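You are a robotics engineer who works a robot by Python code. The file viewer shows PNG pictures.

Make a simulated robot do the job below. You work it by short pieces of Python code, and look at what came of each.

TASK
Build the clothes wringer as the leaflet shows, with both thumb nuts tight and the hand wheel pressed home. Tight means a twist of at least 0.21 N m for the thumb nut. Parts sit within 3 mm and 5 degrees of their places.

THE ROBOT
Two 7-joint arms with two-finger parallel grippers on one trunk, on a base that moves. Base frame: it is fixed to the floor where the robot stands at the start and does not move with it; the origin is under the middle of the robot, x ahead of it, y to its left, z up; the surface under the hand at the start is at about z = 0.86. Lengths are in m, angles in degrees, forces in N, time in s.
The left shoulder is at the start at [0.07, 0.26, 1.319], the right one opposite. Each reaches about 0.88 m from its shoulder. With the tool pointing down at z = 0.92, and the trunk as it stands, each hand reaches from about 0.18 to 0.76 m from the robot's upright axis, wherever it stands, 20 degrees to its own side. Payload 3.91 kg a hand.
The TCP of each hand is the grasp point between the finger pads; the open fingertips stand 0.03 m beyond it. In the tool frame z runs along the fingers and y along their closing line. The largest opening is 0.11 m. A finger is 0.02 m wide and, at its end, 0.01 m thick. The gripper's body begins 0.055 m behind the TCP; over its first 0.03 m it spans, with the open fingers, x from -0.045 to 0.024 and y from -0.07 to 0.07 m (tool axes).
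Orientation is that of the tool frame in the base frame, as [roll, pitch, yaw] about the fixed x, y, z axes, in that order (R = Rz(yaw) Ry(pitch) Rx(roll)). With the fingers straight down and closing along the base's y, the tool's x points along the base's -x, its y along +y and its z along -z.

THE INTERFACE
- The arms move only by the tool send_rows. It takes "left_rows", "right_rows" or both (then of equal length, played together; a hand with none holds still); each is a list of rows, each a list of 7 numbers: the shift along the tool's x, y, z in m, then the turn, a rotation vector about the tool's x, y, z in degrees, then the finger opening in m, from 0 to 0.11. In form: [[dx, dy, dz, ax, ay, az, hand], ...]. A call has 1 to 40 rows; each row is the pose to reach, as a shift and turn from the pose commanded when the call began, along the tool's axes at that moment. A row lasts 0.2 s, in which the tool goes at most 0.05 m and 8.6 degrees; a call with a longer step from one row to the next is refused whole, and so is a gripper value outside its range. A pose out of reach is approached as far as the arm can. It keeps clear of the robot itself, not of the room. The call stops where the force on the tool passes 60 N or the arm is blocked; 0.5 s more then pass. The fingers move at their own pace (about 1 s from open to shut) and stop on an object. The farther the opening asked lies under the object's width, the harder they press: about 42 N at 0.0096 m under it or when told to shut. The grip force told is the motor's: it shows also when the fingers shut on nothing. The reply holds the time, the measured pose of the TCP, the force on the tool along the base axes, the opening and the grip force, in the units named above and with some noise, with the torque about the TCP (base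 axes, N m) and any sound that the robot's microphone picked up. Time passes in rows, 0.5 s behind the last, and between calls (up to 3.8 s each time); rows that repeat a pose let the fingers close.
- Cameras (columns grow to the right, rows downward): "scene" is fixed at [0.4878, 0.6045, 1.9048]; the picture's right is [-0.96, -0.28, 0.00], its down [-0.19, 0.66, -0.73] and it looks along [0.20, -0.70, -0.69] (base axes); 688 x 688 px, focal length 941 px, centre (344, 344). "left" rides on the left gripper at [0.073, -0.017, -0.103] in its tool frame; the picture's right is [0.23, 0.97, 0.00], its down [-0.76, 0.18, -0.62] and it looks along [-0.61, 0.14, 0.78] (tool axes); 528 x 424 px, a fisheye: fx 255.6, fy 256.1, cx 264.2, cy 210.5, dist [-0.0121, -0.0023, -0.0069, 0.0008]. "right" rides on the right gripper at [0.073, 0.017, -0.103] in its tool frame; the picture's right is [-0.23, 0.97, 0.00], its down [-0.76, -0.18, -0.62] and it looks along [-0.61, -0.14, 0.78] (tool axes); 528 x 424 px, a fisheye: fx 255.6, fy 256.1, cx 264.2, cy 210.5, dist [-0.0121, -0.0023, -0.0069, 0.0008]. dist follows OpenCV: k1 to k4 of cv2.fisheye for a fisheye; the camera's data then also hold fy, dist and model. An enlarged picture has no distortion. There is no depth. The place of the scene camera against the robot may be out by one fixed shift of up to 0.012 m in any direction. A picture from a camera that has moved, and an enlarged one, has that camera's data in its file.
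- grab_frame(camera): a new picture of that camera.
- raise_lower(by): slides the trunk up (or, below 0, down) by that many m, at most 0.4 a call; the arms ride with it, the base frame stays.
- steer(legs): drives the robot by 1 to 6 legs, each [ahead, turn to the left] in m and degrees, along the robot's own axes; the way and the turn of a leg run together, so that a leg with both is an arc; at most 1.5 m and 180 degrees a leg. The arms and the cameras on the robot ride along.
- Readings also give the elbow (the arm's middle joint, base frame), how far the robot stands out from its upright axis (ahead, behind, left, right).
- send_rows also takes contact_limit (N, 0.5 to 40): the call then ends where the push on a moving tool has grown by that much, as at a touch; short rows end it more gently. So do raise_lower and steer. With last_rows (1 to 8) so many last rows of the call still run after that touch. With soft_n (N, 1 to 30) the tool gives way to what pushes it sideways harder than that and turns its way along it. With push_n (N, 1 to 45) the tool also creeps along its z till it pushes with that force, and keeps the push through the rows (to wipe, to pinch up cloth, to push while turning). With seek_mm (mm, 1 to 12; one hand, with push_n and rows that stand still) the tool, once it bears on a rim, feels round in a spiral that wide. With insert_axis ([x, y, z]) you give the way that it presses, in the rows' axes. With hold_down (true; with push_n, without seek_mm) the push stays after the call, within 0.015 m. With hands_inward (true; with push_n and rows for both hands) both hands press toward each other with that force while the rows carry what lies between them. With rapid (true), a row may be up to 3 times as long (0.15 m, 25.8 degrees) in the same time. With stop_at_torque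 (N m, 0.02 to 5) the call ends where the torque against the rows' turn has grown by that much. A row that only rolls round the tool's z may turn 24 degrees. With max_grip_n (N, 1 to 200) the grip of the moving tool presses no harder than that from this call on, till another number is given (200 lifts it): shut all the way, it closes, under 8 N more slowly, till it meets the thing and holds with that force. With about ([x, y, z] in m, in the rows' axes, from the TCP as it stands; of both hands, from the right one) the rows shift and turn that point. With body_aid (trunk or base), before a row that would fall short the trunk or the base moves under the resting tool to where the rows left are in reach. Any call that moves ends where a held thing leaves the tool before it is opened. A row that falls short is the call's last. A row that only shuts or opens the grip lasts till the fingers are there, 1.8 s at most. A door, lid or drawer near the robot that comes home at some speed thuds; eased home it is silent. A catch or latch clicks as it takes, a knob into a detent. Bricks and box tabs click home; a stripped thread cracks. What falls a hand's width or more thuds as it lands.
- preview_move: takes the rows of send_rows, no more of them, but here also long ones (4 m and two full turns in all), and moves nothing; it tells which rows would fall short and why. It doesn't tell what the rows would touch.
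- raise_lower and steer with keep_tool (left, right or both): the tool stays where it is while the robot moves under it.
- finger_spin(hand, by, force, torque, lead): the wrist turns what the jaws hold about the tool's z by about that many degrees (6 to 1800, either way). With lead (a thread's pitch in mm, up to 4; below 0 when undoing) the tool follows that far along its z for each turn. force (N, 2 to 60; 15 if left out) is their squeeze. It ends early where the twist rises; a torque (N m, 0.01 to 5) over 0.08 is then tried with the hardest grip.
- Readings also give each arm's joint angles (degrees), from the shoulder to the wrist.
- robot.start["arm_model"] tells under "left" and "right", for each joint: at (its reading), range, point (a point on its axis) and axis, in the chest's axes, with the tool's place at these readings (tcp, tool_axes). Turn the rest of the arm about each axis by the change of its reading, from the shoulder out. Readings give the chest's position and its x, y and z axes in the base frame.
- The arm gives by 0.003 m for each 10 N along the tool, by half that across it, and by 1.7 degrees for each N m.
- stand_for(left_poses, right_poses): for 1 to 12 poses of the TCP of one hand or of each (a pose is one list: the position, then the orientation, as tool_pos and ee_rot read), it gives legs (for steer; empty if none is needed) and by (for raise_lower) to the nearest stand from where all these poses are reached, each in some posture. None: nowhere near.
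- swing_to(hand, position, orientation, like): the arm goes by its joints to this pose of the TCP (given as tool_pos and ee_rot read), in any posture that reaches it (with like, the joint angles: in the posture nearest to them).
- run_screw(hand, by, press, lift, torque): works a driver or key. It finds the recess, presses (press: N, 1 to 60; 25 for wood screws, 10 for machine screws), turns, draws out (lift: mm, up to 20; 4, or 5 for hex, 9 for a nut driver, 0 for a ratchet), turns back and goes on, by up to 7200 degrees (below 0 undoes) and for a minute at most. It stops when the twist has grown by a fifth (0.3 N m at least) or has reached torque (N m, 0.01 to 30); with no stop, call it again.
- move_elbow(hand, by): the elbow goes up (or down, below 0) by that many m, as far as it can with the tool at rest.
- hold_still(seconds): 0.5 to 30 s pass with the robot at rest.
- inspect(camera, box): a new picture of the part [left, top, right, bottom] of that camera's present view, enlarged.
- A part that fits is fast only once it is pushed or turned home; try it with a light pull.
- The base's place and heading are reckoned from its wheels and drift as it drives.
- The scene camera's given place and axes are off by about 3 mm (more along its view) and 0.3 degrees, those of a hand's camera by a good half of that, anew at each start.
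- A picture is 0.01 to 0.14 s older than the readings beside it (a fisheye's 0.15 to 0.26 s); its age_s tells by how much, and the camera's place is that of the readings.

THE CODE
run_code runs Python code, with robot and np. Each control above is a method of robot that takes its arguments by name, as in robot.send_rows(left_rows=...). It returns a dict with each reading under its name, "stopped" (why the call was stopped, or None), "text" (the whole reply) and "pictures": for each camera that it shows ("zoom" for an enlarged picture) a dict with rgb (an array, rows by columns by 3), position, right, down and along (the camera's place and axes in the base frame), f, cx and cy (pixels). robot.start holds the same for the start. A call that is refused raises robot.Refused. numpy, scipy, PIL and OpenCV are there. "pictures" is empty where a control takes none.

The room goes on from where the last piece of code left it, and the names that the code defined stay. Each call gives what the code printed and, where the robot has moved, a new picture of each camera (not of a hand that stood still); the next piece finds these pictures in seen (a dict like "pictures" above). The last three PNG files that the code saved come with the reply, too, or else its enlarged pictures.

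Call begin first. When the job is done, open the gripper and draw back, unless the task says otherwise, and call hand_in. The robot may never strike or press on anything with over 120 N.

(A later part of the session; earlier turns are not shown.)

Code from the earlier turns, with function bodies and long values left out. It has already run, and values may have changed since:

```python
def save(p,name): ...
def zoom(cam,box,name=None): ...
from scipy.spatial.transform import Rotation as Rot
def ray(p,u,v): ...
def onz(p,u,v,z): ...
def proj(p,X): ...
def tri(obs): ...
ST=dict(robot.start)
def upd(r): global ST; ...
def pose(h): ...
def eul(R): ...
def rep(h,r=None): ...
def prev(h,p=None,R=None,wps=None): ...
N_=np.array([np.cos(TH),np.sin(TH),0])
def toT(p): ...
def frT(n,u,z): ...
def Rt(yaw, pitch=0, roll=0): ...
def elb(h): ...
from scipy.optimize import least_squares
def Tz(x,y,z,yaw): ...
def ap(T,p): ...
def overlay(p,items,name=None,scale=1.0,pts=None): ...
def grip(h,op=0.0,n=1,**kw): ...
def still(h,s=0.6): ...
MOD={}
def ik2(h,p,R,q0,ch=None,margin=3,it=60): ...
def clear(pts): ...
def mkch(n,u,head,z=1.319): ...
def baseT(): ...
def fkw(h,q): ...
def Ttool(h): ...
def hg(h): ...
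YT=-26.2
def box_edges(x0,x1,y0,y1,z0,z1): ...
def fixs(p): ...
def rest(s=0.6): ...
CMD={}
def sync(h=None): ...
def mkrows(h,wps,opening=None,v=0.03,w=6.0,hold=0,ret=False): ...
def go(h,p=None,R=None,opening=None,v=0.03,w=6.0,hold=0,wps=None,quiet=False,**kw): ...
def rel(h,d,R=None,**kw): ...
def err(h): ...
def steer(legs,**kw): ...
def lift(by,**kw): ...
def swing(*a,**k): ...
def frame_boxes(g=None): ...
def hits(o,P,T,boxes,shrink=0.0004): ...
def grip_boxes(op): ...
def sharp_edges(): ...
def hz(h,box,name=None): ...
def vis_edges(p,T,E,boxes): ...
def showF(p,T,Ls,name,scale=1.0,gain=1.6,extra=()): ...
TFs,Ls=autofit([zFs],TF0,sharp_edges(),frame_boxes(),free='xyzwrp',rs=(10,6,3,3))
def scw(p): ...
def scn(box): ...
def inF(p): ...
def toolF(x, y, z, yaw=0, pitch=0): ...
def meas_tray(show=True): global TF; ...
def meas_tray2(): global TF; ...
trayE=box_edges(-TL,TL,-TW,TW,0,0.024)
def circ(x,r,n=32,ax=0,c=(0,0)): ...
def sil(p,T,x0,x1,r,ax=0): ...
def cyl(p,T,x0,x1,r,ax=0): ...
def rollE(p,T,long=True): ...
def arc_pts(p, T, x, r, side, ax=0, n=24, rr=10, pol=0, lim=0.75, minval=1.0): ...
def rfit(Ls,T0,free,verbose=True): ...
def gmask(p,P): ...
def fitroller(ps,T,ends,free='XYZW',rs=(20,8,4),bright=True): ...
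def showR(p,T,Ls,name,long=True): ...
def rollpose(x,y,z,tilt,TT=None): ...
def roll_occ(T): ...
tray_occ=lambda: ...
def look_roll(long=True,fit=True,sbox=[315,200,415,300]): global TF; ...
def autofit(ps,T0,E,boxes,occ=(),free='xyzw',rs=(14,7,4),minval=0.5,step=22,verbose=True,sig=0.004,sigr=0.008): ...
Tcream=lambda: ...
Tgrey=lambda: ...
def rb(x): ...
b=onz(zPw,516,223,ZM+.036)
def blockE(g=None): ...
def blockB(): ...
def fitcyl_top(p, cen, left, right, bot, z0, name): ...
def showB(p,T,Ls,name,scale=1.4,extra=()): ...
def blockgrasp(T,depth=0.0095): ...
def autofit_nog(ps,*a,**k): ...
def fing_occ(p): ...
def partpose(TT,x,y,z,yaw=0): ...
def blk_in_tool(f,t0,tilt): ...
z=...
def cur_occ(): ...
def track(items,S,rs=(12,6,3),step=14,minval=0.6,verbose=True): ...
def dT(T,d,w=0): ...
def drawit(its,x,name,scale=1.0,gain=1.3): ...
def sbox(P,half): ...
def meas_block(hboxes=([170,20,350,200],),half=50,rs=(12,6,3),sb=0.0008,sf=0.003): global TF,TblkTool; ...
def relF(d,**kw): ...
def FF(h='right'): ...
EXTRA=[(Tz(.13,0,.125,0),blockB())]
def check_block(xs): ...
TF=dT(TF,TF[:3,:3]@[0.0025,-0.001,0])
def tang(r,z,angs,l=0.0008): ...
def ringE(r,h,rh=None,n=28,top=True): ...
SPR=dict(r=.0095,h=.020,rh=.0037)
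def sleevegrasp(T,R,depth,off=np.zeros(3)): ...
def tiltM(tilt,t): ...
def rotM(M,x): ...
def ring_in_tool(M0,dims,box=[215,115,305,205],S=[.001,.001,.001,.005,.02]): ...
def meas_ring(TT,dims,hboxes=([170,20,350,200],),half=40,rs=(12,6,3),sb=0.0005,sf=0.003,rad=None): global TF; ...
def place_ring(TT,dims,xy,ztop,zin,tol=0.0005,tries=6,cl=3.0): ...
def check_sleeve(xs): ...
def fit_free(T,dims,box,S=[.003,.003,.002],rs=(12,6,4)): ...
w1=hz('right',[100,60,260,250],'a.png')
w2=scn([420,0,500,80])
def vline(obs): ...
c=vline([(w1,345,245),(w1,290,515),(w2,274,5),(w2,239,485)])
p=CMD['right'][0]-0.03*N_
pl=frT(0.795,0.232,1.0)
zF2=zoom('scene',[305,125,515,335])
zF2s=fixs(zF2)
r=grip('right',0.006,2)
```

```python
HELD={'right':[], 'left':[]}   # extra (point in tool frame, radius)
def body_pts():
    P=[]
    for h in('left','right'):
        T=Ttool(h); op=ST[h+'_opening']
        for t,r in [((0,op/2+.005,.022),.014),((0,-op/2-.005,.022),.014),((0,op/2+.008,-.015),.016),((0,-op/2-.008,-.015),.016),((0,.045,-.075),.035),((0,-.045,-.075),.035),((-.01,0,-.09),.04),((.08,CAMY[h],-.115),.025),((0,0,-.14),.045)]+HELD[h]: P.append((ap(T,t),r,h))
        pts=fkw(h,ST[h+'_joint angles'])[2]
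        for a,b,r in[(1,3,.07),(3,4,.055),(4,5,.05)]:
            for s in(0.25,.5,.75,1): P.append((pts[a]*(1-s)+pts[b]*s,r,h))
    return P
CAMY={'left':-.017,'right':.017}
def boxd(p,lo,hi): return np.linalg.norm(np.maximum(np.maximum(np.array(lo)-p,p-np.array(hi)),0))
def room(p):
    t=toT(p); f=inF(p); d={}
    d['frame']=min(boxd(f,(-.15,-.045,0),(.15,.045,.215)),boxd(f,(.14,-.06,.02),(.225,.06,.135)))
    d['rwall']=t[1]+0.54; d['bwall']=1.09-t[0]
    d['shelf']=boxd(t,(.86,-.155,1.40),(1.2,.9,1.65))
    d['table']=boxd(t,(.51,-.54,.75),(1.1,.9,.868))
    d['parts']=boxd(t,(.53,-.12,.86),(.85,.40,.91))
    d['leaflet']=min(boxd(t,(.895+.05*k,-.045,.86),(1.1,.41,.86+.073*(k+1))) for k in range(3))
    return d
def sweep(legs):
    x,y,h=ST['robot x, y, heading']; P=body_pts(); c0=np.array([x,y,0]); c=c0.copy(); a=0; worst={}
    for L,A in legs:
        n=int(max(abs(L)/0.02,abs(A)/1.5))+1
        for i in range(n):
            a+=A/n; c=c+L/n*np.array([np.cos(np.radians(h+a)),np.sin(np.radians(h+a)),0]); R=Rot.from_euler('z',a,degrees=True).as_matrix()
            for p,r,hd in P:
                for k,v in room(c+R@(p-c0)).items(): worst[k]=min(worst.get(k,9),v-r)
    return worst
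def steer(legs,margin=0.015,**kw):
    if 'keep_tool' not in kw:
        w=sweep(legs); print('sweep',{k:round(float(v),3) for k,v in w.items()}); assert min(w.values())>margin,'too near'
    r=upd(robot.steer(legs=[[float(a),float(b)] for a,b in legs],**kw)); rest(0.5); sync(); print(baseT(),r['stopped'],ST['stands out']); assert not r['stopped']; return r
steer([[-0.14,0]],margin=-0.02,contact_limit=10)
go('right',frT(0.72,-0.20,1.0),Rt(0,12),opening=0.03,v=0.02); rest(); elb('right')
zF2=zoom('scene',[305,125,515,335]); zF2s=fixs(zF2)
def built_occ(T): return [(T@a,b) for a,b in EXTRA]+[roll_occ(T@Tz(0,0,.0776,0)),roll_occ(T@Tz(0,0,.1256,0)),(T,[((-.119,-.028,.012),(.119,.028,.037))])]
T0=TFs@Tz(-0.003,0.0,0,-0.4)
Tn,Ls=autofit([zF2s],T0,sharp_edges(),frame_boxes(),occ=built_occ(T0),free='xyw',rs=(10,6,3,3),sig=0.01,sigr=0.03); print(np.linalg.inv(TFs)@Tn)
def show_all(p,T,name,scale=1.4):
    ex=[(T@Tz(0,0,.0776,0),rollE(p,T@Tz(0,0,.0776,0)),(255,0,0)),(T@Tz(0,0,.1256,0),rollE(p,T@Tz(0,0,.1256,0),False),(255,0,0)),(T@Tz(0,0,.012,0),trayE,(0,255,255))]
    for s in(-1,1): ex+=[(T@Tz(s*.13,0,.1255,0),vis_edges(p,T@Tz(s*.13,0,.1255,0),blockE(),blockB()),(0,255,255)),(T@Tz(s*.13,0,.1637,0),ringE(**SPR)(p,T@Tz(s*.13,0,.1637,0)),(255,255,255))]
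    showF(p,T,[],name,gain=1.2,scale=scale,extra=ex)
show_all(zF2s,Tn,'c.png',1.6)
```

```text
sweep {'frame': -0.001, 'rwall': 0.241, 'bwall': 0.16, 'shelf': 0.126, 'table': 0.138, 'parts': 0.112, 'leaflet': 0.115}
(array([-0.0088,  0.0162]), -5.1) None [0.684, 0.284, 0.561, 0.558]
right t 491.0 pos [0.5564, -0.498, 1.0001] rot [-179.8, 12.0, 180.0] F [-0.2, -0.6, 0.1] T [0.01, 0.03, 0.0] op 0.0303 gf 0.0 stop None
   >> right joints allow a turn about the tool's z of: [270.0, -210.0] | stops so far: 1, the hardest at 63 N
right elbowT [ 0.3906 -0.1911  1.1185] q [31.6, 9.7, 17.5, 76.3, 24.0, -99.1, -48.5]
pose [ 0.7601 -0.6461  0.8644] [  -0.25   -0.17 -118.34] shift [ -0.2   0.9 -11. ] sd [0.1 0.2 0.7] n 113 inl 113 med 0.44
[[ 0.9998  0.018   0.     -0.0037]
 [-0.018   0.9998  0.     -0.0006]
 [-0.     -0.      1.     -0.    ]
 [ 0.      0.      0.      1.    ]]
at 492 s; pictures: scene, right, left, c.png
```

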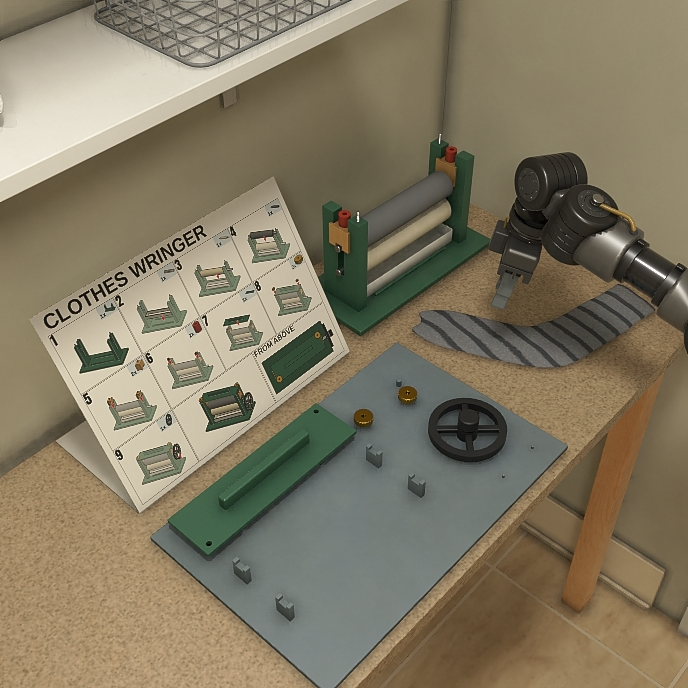

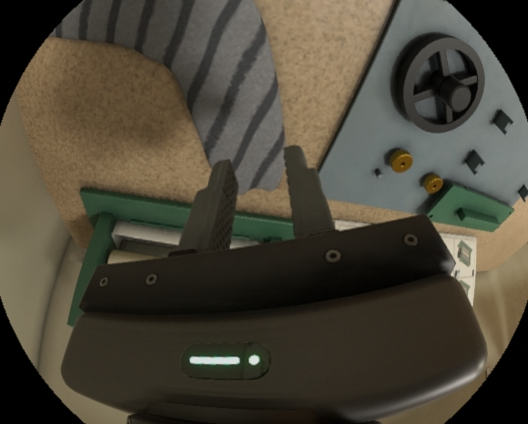

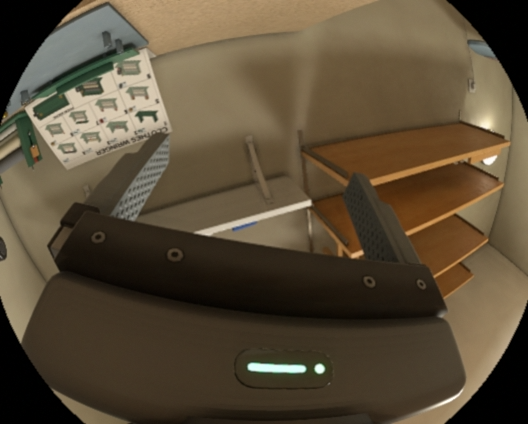

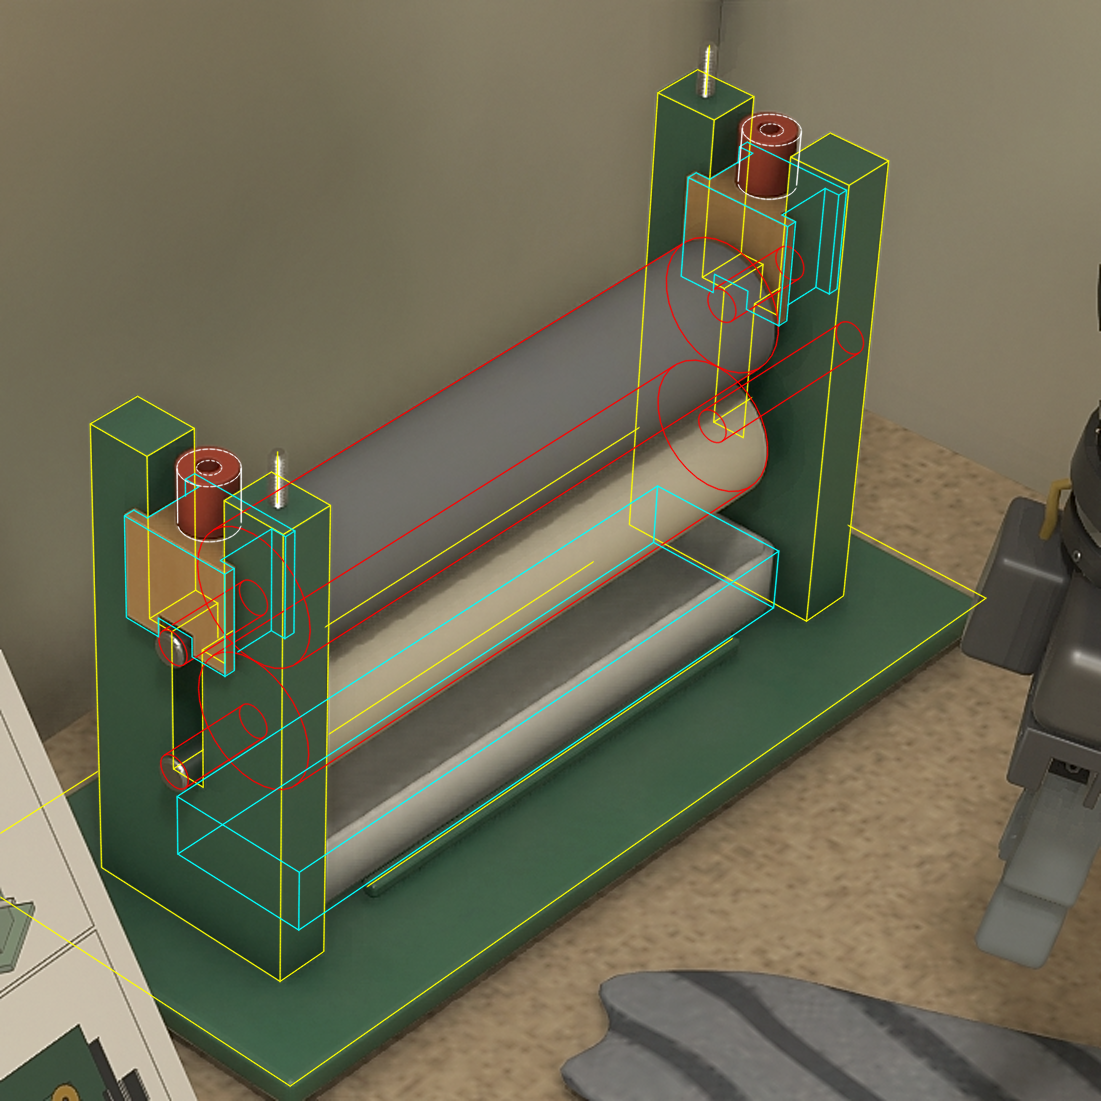

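```python
import inspect as _ins
print(np.round(np.linalg.inv(TFs)@Tn,4))
TF = TF @ np.linalg.inv(TFs) @ Tn; TFs = Tn.copy()
print(TF)
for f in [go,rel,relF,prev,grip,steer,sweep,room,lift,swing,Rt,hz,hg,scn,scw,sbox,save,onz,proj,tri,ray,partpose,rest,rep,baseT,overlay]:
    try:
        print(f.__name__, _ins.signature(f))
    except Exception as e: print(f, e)
p=robot.grab_frame(camera='scene')['pictures']['scene']
save(p,'s0')
```

```text
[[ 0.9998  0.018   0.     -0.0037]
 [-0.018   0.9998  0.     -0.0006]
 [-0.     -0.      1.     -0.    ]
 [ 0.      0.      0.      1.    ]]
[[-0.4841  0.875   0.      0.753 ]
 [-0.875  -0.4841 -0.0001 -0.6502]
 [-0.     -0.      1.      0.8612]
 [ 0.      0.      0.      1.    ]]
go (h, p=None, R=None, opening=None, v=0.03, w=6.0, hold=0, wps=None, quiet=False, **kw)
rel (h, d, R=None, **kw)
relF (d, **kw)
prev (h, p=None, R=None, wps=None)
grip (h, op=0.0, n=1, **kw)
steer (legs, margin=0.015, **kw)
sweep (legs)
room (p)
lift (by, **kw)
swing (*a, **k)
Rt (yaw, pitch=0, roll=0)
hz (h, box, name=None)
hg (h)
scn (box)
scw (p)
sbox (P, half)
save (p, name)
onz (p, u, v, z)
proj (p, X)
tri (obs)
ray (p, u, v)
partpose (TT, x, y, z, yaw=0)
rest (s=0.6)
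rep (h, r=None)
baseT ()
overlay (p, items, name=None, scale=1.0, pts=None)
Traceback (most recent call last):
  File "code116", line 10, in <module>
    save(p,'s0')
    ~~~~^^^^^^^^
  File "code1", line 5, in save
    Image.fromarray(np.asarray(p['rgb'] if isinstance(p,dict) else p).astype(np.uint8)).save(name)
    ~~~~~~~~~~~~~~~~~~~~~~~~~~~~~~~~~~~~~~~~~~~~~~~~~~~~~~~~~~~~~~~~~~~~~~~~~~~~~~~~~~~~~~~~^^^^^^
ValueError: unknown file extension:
at 492 s; pictures: none, as the robot has not moved
```

```python
save(p,'s0.png')
print(baseT())
print(toT(TF[:3,3]))
Pc=frT(np.array([0.76,0.12,0.88])) 
print(Pc)
b=sbox(Pc,110); print(b)
z=scn(b); save(z,'s1.png')
print(ST.keys())
print(Rt(0,0))
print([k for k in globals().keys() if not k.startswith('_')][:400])
```

```text
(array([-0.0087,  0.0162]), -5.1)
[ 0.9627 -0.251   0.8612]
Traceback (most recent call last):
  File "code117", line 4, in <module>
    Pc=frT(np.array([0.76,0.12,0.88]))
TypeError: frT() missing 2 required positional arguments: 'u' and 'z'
at 492 s; pictures: s0.png
```

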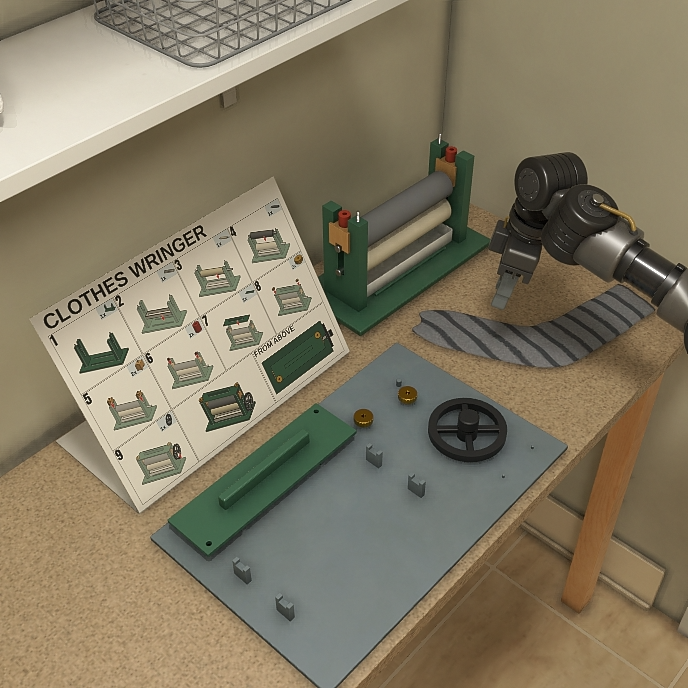

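```python
Pc=frT(0.79,0.22,0.88)
b=sbox(Pc,115); print(b)
z=scn(b); save(z,'s1.png'); zP2=z
z=scn([190,240,350,400]); save(z,'s2.png')
z=scn([110,370,290,500]); save(z,'s3.png')
print(ST.keys())
print(Rt(0,0))
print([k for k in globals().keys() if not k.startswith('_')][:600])
```

```text
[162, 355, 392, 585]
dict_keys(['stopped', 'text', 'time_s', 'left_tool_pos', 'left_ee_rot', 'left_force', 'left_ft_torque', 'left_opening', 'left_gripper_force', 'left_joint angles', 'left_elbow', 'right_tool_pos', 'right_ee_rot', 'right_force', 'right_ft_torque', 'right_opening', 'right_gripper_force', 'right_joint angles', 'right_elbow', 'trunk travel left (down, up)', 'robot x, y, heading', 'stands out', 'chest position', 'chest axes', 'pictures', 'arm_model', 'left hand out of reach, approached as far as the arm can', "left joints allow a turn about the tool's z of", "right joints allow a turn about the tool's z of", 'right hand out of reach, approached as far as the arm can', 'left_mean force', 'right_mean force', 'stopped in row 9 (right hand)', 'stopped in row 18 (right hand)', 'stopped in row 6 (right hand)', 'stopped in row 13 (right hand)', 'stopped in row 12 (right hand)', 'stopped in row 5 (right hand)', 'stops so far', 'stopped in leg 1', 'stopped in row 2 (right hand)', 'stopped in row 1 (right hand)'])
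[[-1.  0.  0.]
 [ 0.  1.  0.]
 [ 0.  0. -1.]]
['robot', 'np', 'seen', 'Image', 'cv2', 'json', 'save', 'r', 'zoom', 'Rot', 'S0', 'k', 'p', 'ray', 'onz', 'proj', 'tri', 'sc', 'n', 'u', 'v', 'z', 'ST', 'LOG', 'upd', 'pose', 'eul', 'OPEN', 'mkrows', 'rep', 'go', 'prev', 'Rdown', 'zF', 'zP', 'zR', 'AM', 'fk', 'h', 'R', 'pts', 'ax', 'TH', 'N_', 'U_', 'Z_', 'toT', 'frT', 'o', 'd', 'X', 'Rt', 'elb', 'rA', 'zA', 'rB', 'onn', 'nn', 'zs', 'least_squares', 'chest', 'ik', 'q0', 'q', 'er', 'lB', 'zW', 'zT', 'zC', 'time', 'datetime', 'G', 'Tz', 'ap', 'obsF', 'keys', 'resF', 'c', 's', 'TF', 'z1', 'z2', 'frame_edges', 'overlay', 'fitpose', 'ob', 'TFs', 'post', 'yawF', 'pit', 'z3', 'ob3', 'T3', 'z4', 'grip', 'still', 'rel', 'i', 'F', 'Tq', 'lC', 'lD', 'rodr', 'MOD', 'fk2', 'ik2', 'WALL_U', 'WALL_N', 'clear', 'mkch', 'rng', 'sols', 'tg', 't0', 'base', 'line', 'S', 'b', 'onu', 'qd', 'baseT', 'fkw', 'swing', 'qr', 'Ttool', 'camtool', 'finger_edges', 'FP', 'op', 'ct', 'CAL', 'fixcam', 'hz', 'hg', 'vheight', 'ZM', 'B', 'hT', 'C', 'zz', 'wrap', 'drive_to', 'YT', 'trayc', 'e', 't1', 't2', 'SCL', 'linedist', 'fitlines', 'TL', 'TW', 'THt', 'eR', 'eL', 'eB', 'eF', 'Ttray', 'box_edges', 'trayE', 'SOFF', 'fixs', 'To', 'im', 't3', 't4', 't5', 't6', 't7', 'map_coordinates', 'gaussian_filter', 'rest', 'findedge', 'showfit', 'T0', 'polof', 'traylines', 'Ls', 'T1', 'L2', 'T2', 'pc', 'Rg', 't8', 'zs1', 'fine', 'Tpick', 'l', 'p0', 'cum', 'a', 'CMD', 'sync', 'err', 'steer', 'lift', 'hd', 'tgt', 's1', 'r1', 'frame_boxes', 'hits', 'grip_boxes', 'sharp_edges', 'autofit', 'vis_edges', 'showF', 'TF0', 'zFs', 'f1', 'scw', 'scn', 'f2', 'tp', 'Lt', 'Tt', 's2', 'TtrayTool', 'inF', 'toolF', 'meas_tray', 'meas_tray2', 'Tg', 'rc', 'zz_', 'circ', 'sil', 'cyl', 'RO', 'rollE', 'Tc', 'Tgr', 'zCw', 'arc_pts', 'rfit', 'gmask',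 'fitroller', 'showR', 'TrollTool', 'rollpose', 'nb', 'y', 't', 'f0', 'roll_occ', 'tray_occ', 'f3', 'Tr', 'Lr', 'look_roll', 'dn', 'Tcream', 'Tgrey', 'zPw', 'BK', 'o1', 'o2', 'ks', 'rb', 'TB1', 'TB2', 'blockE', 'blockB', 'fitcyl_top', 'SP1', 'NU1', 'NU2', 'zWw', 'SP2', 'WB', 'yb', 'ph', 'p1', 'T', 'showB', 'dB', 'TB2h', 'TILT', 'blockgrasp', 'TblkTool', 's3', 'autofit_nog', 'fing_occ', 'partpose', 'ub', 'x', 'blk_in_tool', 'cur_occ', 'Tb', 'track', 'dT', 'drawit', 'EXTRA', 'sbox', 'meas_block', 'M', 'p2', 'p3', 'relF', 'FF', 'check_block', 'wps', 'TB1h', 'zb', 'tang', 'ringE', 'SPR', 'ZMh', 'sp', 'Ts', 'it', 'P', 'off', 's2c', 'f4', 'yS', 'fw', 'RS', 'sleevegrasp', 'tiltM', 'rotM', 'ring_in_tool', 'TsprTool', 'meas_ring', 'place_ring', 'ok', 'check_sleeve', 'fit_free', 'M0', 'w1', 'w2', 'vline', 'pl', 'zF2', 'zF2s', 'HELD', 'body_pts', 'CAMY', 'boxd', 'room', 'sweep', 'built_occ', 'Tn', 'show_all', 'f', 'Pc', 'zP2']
at 492 s; pictures: s1.png, s2.png, s3.png
```

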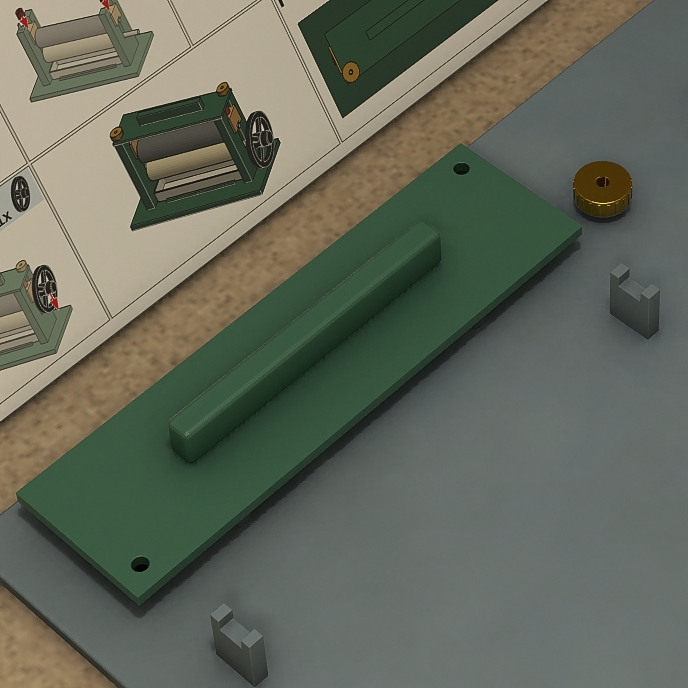

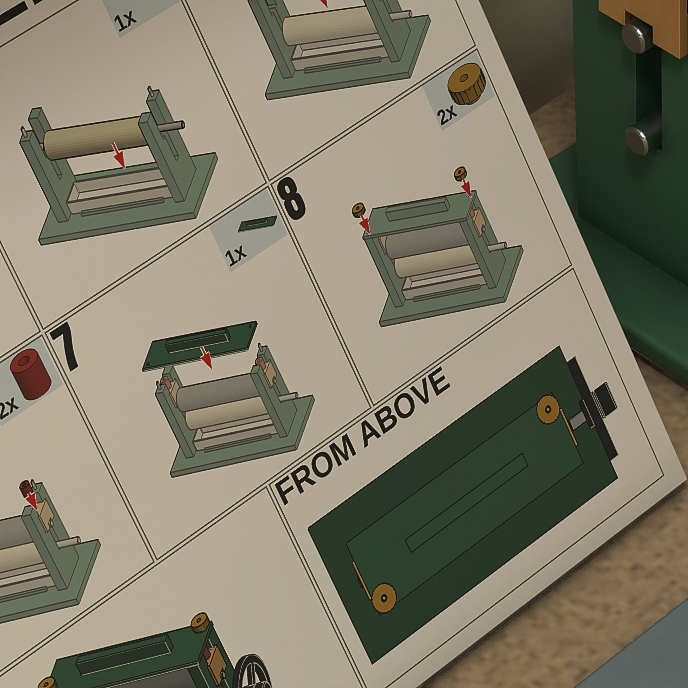

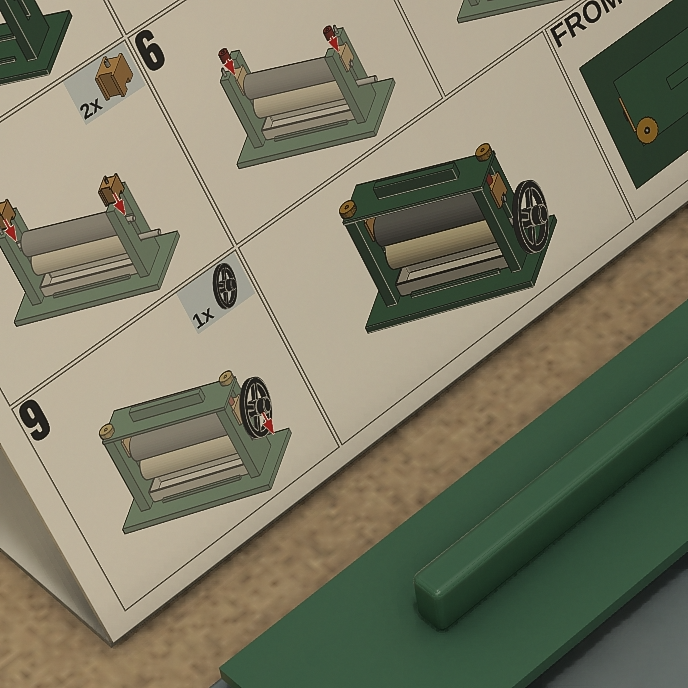

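```python
print(MOD['right'][4].T)
print(ST['right_joint angles'],ST['left_joint angles'],ST['trunk travel left (down, up)'],ST['stands out'])
yF=np.degrees(np.arctan2(TF[1,0],TF[0,0])); print(yF)
q0=np.array(ST['right_joint angles'])
def tryik(name,p,R,n,u,head,z=1.418,h='right',q0=q0):
    q,e,pts=ik2(h,p,R,q0,mkch(n,u,head,z)); print(name,(n,u,head,z),q.round(0),'e',round(e,4),'elb',toT(pts[3]).round(2),'clr',clear(pts).round(2)); return q
for n in(0.16,0.2,0.24,0.28):
    for z in(1.418,):
        tryik('plate',ap(TF,[0,0,.225]),Rt(yF+180),n,.06,-26,z)
        tryik('plateHi',ap(TF,[0,0,.27]),Rt(yF+180),n,.06,-26,z)
        tryik('studL',ap(TF,[-.13,-.028,.225]),Rt(yF+90),n,.06,-26,z)
        tryik('studR',ap(TF,[.13,.028,.225]),Rt(yF+90),n,.06,-26,z)
for n,hd in((0.05,15),(0.1,15),(0.15,15),(0.2,15),(0.2,0),(0.25,0)):
    tryik('pick',frT(.795,.232,.92),Rt(yF+180),n,.06,hd)
```

```text
[[ -66.  -23. -147.    2.  -84. -115. -172.]
 [ 170.  147.  147.  144.   84.  115.  172.]]
[31.6, 9.7, 17.5, 76.3, 24.0, -99.1, -48.5] [-17.5, 36.9, -16.1, 121.8, 18.1, -20.4, 3.7] [-0.928, 0.012] [0.63, 0.284, 0.561, 0.521]
-118.95271534496739
plate (0.16, 0.06, -26, 1.418) [ 77.   4.   1.   5.  -0. -79. -91.] e 0.0545 elb [ 0.59 -0.23  1.3 ] clr [0.23 0.14 0.1  0.32]
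plateHi (0.16, 0.06, -26, 1.418) [ 80.   4.   1.   5.  -0. -83. -91.] e 0.048 elb [ 0.6  -0.23  1.32] clr [0.23 0.13 0.07 0.36]
studL (0.16, 0.06, -26, 1.418) [ 67.  -6.  -2.  25.   0. -90.   9.] e 0.0345 elb [ 0.6  -0.16  1.36] clr [0.26 0.14 0.05 0.31]
studR (0.16, 0.06, -26, 1.418) [ 77.  14.   3.   5.  -0. -78. -11.] e 0.0918 elb [ 0.58 -0.29  1.31] clr [0.1  0.16 0.18 0.32]
plate (0.2, 0.06, -26, 1.418) [ 76.   4.   1.   5.  -0. -81. -91.] e 0.0199 elb [ 0.63 -0.23  1.3 ] clr [0.22 0.1  0.09 0.31]
plateHi (0.2, 0.06, -26, 1.418) [ 81.   4.   1.   5.  -0. -83. -91.] e 0.0094 elb [ 0.64 -0.23  1.34] clr [0.22 0.09 0.06 0.35]
studL (0.2, 0.06, -26, 1.418) [ 73.  -8.  -1.  11.  10. -84.   0.] e 0.0001 elb [ 0.64 -0.15  1.34] clr [0.26 0.1  0.05 0.31]
studR (0.2, 0.06, -26, 1.418) [ 76.  15.   4.   5.  -0. -79. -11.] e 0.0577 elb [ 0.62 -0.29  1.3 ] clr [0.1  0.12 0.17 0.32]
plate (0.24, 0.06, -26, 1.418) [ 60.   4.   4.  39.  -8. -99. -85.] e 0.0 elb [ 0.65 -0.23  1.26] clr [0.22 0.08 0.1  0.31]
plateHi (0.24, 0.06, -26, 1.418) [  62.    4.    4.   44.   -7. -106.  -86.] e 0.0 elb [ 0.66 -0.23  1.27] clr [0.22 0.08 0.07 0.34]
studL (0.24, 0.06, -26, 1.418) [  57.   -6.  -13.   45.   31. -104.  -15.] e 0.0 elb [ 0.64 -0.15  1.24] clr [0.26 0.1  0.07 0.31]
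studR (0.24, 0.06, -26, 1.418) [ 76.  15.   4.   5.  -0. -80. -12.] e 0.0238 elb [ 0.66 -0.3   1.3 ] clr [0.1  0.09 0.17 0.31]
plate (0.28, 0.06, -26, 1.418) [  51.    3.    6.   59.   -7. -110.  -87.] e 0.0 elb [ 0.66 -0.22  1.2 ] clr [0.22 0.08 0.1  0.27]
plateHi (0.28, 0.06, -26, 1.418) [  54.    4.    3.   59.   -0. -112.  -92.] e 0.0138 elb [ 0.67 -0.23  1.22] clr [0.22 0.07 0.08 0.29]
studL (0.28, 0.06, -26, 1.418) [  47.   -6.   -5.   65.   -0. -112.   10.] e 0.0041 elb [ 0.65 -0.16  1.18] clr [0.26 0.1  0.07 0.25]
studR (0.28, 0.06, -26, 1.418) [ 63.  13.   4.  32.  21. -96. -32.] e 0.0 elb [ 0.69 -0.28  1.28] clr [0.09 0.06 0.15 0.31]
pick (0.05, 0.06, 15, 1.418) [ 52.   7.   7.  24.   6. -76. -61.] e 0.0 elb [0.54 0.08 1.21] clr [0.37 0.25 0.24 0.14]
pick (0.1, 0.06, 15, 1.418) [ 39.   4.   4.  51.   9. -90. -61.] e 0.0 elb [0.54 0.06 1.14] clr [0.37 0.25 0.24 0.14]
pick (0.15, 0.06, 15, 1.418) [ 31.   2.   1.  65.  11. -96. -59.] e 0.0 elb [0.55 0.05 1.11] clr [0.37 0.25 0.24 0.14]
pick (0.2, 0.06, 15, 1.418) [  24.    1.   -4.   76.   13. -100.  -56.] e 0.0001 elb [0.56 0.03 1.09] clr [0.37 0.25 0.24 0.14]
pick (0.2, 0.06, 0, 1.418) [ 36. -10. -14.  55.  10. -91. -54.] e 0.0001 elb [0.56 0.03 1.13] clr [0.32 0.25 0.24 0.14]
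pick (0.25, 0.06, 0, 1.418) [ 28. -10. -20.  67.  11. -97. -50.] e 0.0001 elb [0.58 0.01 1.11] clr [0.32 0.25 0.24 0.14]
at 492 s; pictures: none, as the robot has not moved
```

```python
sync()
go('right',frT(0.64,-0.20,1.03),Rt(0,12),quiet=True)
steer([[0.09,0],[0,20]])
print(toT(pose('right')[0]),eul(pose('right')[1]))
yP=YT-90  # plate long axis to the right
r=prev('right',frT(.795,.232,1.0),Rt(yP+180))
```

```text
right t 492.8 pos [0.5096, -0.4717, 1.0228] rot [179.9, 11.9, 179.9] F [0.1, -0.5, -0.1] T [0.0, 0.0, 0.0] op 0.0303 gf 0.1 stop None
   >> right hand out of reach, approached as far as the arm can: row 3 (row 3: the arm would meet the robot's body; short by 0.027 m and 0.0 degrees) | right joints allow a turn about the tool's z of: [0.0, -180.0] | stops so far: 1, the hardest at 63 N
sweep {'frame': 0.1, 'rwall': 0.266, 'bwall': 0.251, 'shelf': 0.169, 'table': 0.119, 'parts': 0.077, 'leaflet': 0.103}
(array([0.0814, 0.0431]), 14.9) None [0.579, 0.284, 0.561, 0.501]
[0.7822 0.0781 1.0233] [179.9, 12.000000000000004, -159.4]
every row is in reach
at 496 s; pictures: scene, right, left
```

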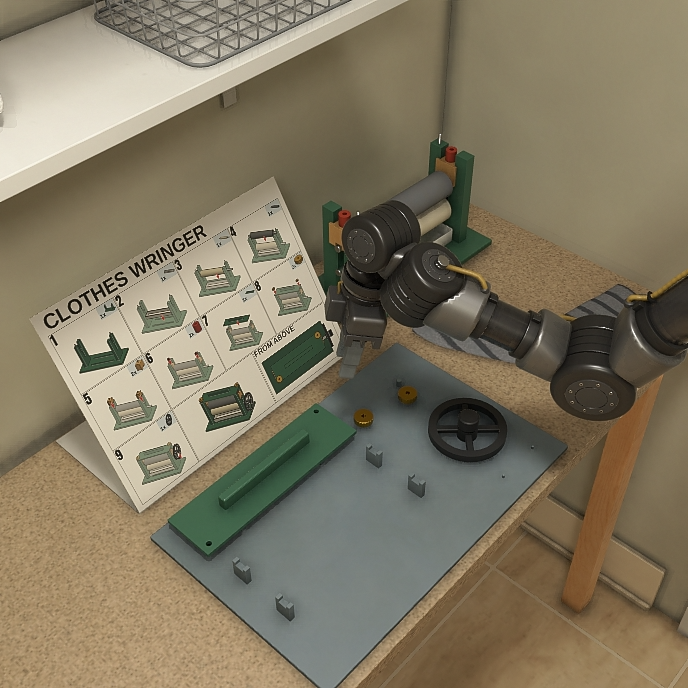

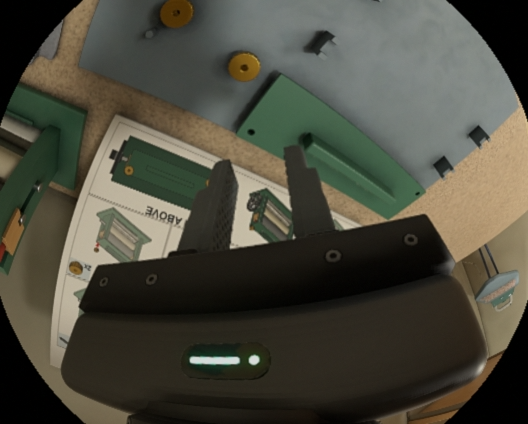

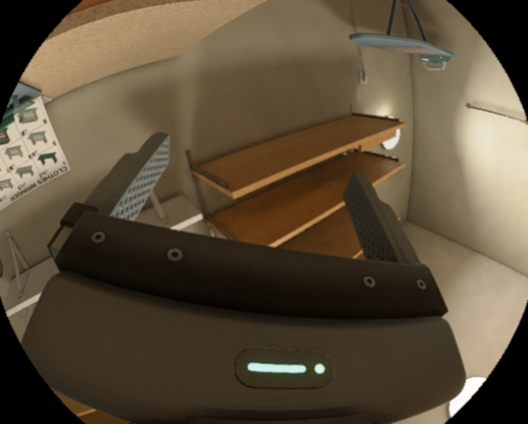

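```python
rest(0.5)
pa=hz('right',[215,40,445,270]); save(pa,'a.png')
pn1=hz('right',[140,0,280,110])
go('right',frT(.76,.232,1.01),Rt(YT,8),opening=0.07); rest(0.6)
pb=hz('right',[110,0,420,310]); save(pb,'b.png')
go('right',frT(.795,.232,1.0),Rt(yP+180)); rest(0.6)
pc_=hz('right',[140,0,420,280]); save(pc_,'c.png')
print(ST['right_joint angles'])
```

```text
right t 496.9 pos [0.7365, -0.2751, 1.0232] rot [179.9, 12.0, -159.4] F [-0.1, 0.5, 0.2] T [-0.02, 0.0, -0.02] op 0.0695 gf 0.1 stop None
   >> right hand out of reach, approached as far as the arm can: row 1 (row 1: the arm would meet the robot's body; short by 0.019 m and 6.0 degrees) | right joints allow a turn about the tool's z of: [0.0, -180.0] | stops so far: 1, the hardest at 63 N
right t 499.6 pos [0.8153, -0.1427, 0.9985] rot [-179.9, -0.3, -116.1] F [-0.2, 0.0, -0.6] T [0.01, 0.0, 0.01] op 0.0695 gf 0.1 stop None
   >> right joints allow a turn about the tool's z of: [310.0, -190.0] | stops so far: 1, the hardest at 63 N
[43.2, 4.9, 2.5, 56.7, 9.6, -100.2, -63.3]
at 500 s; pictures: scene, right, a.png, b.png, c.png
```

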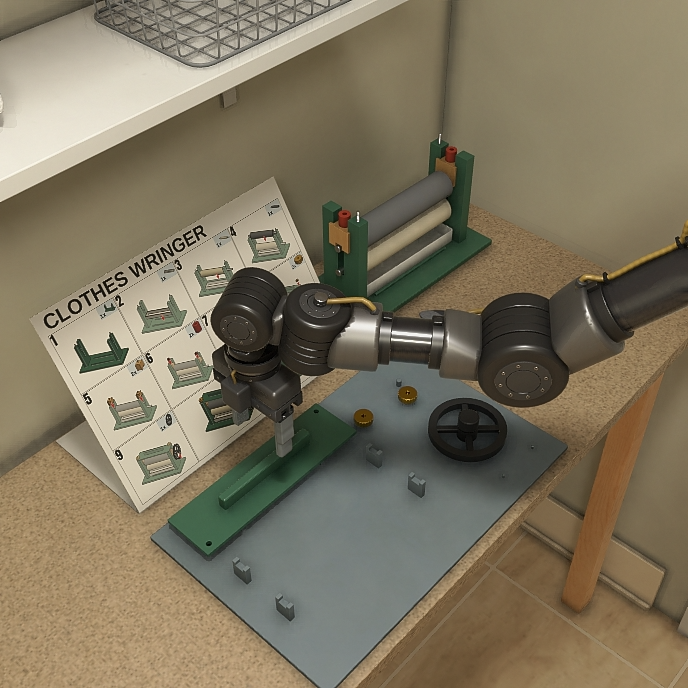

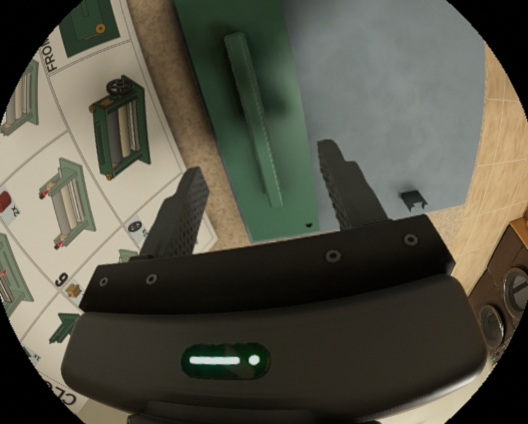

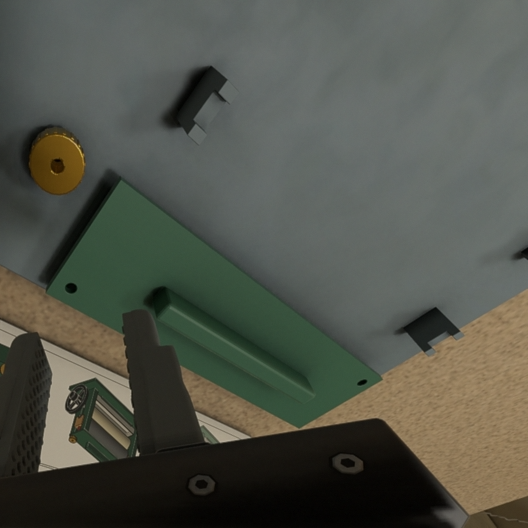

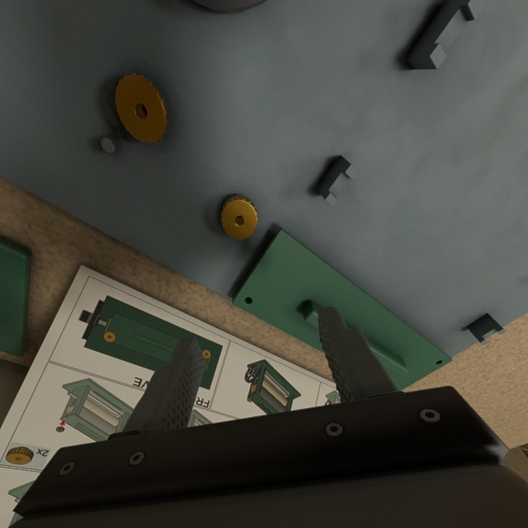

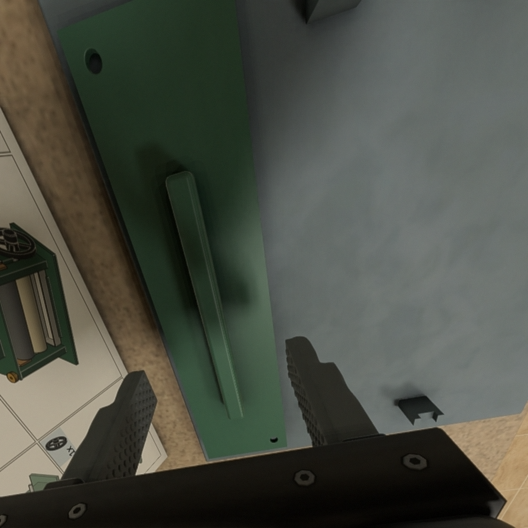

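```python
obs=[(pa,'(L,-W,0)',120,178),(pa,'(L,W,0)',47,292),(pa,'(-L,-W,0)',381,378),(pa,'(-L,W,0)',300,427),(pa,'(hx,hy,0)',71,288),(pa,'(-hx,-hy,0)',362,382),
(pc_,'(L,W,0)',62,32),(pc_,'(-L,W,0)',207,459),(pc_,'(-L,-W,0)',286,446),(pc_,'(hx,hy,0)',94,61),(pc_,'(-hx,-hy,0)',274,440),
(pb,'(L,-W,0)',281,229),(pb,'(L,W,0)',233,302),(pb,'(hx,hy,0)',249,300),(pb,'(-hx,-hy,0)',439,362),(pb,'(-L,-W,0)',453,358)]
c0=frT(.795,.232,.886)
def f(x):
    T=Tz(*x[:4]); g=dict(L=x[4],W=x[5],hx=x[6],hy=x[7])
    return np.concatenate([proj(p,ap(T,eval(e,{},g)))-[u,v] for p,e,u,v in obs])
s=least_squares(f,[*c0,yP,.14,.04,.13,.028],x_scale=[.01,.01,.01,1,.01,.01,.01,.01]); print(s.x.round(4),toT(s.x[:3]),s.fun.round(1))
TP=Tz(*s.x[:4])
PL=dict(L=.14,W=.04,t=.006,rl=.07,rw=.007,rh=.02)
def plateE(p=None,T=None): 
    return box_edges(-PL['L'],PL['L'],-PL['W'],PL['W'],-PL['t'],0)+box_edges(-PL['rl'],PL['rl'],-PL['rw'],PL['rw'],0,PL['rh'])
def plateB(): return [((-PL['L'],-PL['W'],-PL['t']),(PL['L'],PL['W'],0)),((-PL['rl'],-PL['rw'],0),(PL['rl'],PL['rw'],PL['rh']))]
def gam(p,g=1.4):
    q=dict(p); q['rgb']=(255*np.clip(p['rgb']/255.,0,1)**(1/g)).astype(np.uint8); return q
for p,nm in((pa,'a.png'),(pc_,'c.png')):
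    overlay(gam(p),[(TP,vis_edges(p,TP,plateE(),plateB()),(255,255,0))],nm,scale=1.6)
# scene view
o=[onz(zP2,u,v,0.886) for u,v in((461,144),(582,232),(141,597),(17,493),(461,168),(140,564))]
print([toT(q).round(4) for q in o]); print(np.linalg.norm(o[0]-o[1]),np.linalg.norm(o[1]-o[2]),np.linalg.norm(o[4]-o[5]),np.hypot(.26,.056))
```

```text
[   0.8154   -0.1464    0.8886 -116.7363    0.1393    0.0389    0.1279    0.0282] [0.7963 0.2286 0.8886] [ 1.   1.5 -0.4 -1.4  0.   0.8 -1.1  0.2 -0.4 -1.5 -0.4 -0.5 -2.3  0.   2.8 -0.4  0.5  0.3 -0.4  0.6  0.3 -0.3  1.6 -0.3  0.6 -0.4  0.3 -1.1  0.7
 -0.8 -0.6  1.5]
[array([0.833, 0.096, 0.886]), array([0.7505, 0.0998, 0.886 ]), array([0.7555, 0.3787, 0.886 ]), array([0.8363, 0.3784, 0.886 ]), array([0.8221, 0.1077, 0.886 ]), array([0.7682, 0.3677, 0.886 ])]
0.08261516974751394 0.27897650969077437 0.26551400660790203 0.26596240335806864
at 500 s; pictures: a.png, c.png
```

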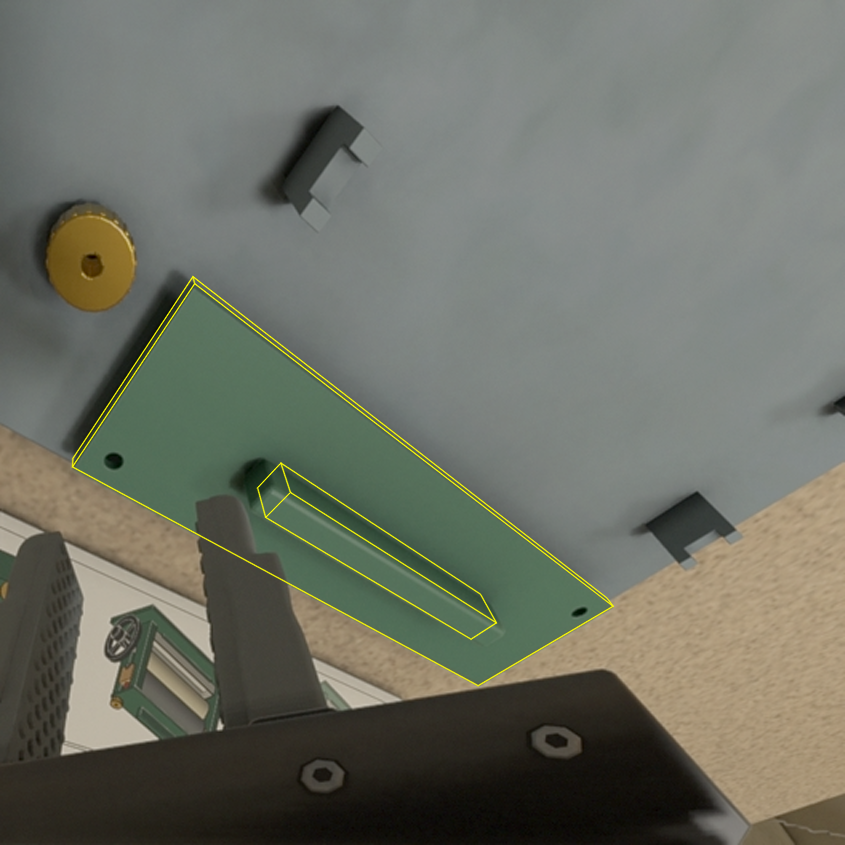

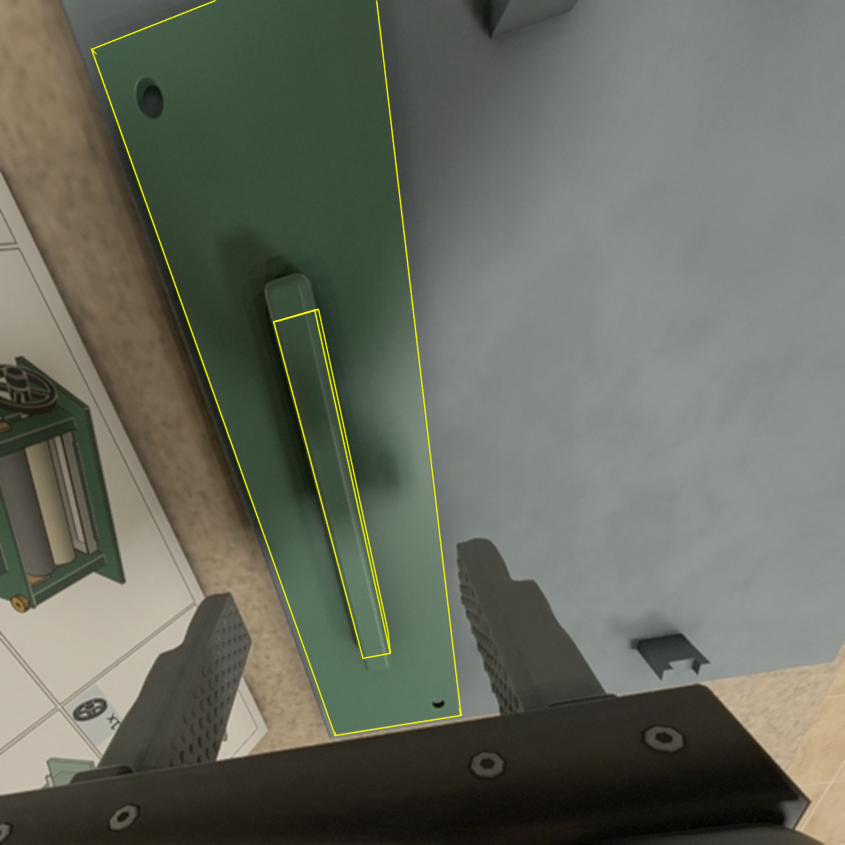

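```python
def f(x):
    T=Tz(*x[:4]); g=dict(L=.14,W=.04,hx=.13,hy=.028)
    return np.concatenate([proj(p,ap(T,eval(e,{},g)))-[u,v] for p,e,u,v in obs])
s=least_squares(f,[*c0,yP],x_scale=[.01,.01,.01,1]); print(s.x.round(4),toT(s.x[:3]),s.fun.round(1))
TP=Tz(*s.x[:4]); PL.update(rl=.079,rh=.021)
Ti=np.linalg.inv(TP)
print('rib',ap(Ti,tri([(pa,166,299),(pc_,180,176)])[0] if isinstance(tri([(pa,166,299),(pc_,180,176)]),tuple) else tri([(pa,166,299),(pc_,180,176)])))
go('right',ap(TP,[0,0,.075]),Rt(s.x[3]+180),opening=0.05); rest(0.6)
pd=hz('right',[130,0,400,270])
def plE(p=None,T=None):
    L,W=PL['L'],PL['W']; return [((-L,-W,0),(L,-W,0)),((-L,W,0),(L,W,0)),((L,-W,0),(L,W,0)),((-L,-W,0),(-L,W,0))]
holes=lambda r=.004:[((a[0]+sx*.13,a[1]+sx*.028,0),(b[0]+sx*.13,b[1]+sx*.028,0)) for sx in(1,-1) for a,b in zip([(r*np.cos(t),r*np.sin(t)) for t in np.linspace(0,2*np.pi,17)[:-1]],[(r*np.cos(t),r*np.sin(t)) for t in np.linspace(0,2*np.pi,17)[1:]])]
overlay(gam(pd),[(TP,vis_edges(pd,TP,plateE(),plateB())+holes(),(255,255,0))],'a.png',scale=1.6)
pe=hz('right',[170,0,290,60]); overlay(gam(pe),[(TP,vis_edges(pe,TP,plateE(),plateB())+holes(),(255,255,0))],'b.png',scale=1.6)
overlay(gam(pc_),[(TP,vis_edges(pc_,TP,plateE(),plateB())+holes(),(255,255,0))],'c.png',scale=1.6)
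```

```text
[   0.8163   -0.1457    0.8873 -116.7478] [0.7967 0.2297 0.8873] [ 2.1 -0.2 -1.  -0.6  0.9  0.1 -2.   0.6 -2.  -3.1 -0.1  0.2 -3.5  3.5  1.8  0.1  1.   0.6 -1.  -1.4 -0.2  1.2  2.3 -1.4  0.1  0.1 -0.8 -2.1  0.9
 -0.3 -0.   1. ]
rib [ 0.0792 -0.0021  0.0139]
right t 501.7 pos [0.8138, -0.1453, 0.9611] rot [-179.9, -0.1, -116.8] F [-1.0, 0.2, 0.2] T [0.0, -0.02, 0.02] op 0.051 gf 0.1 stop None
   >> right joints allow a turn about the tool's z of: [300.0, -180.0] | stops so far: 1, the hardest at 63 N
at 502 s; pictures: scene, right, a.png, b.png, c.png
```

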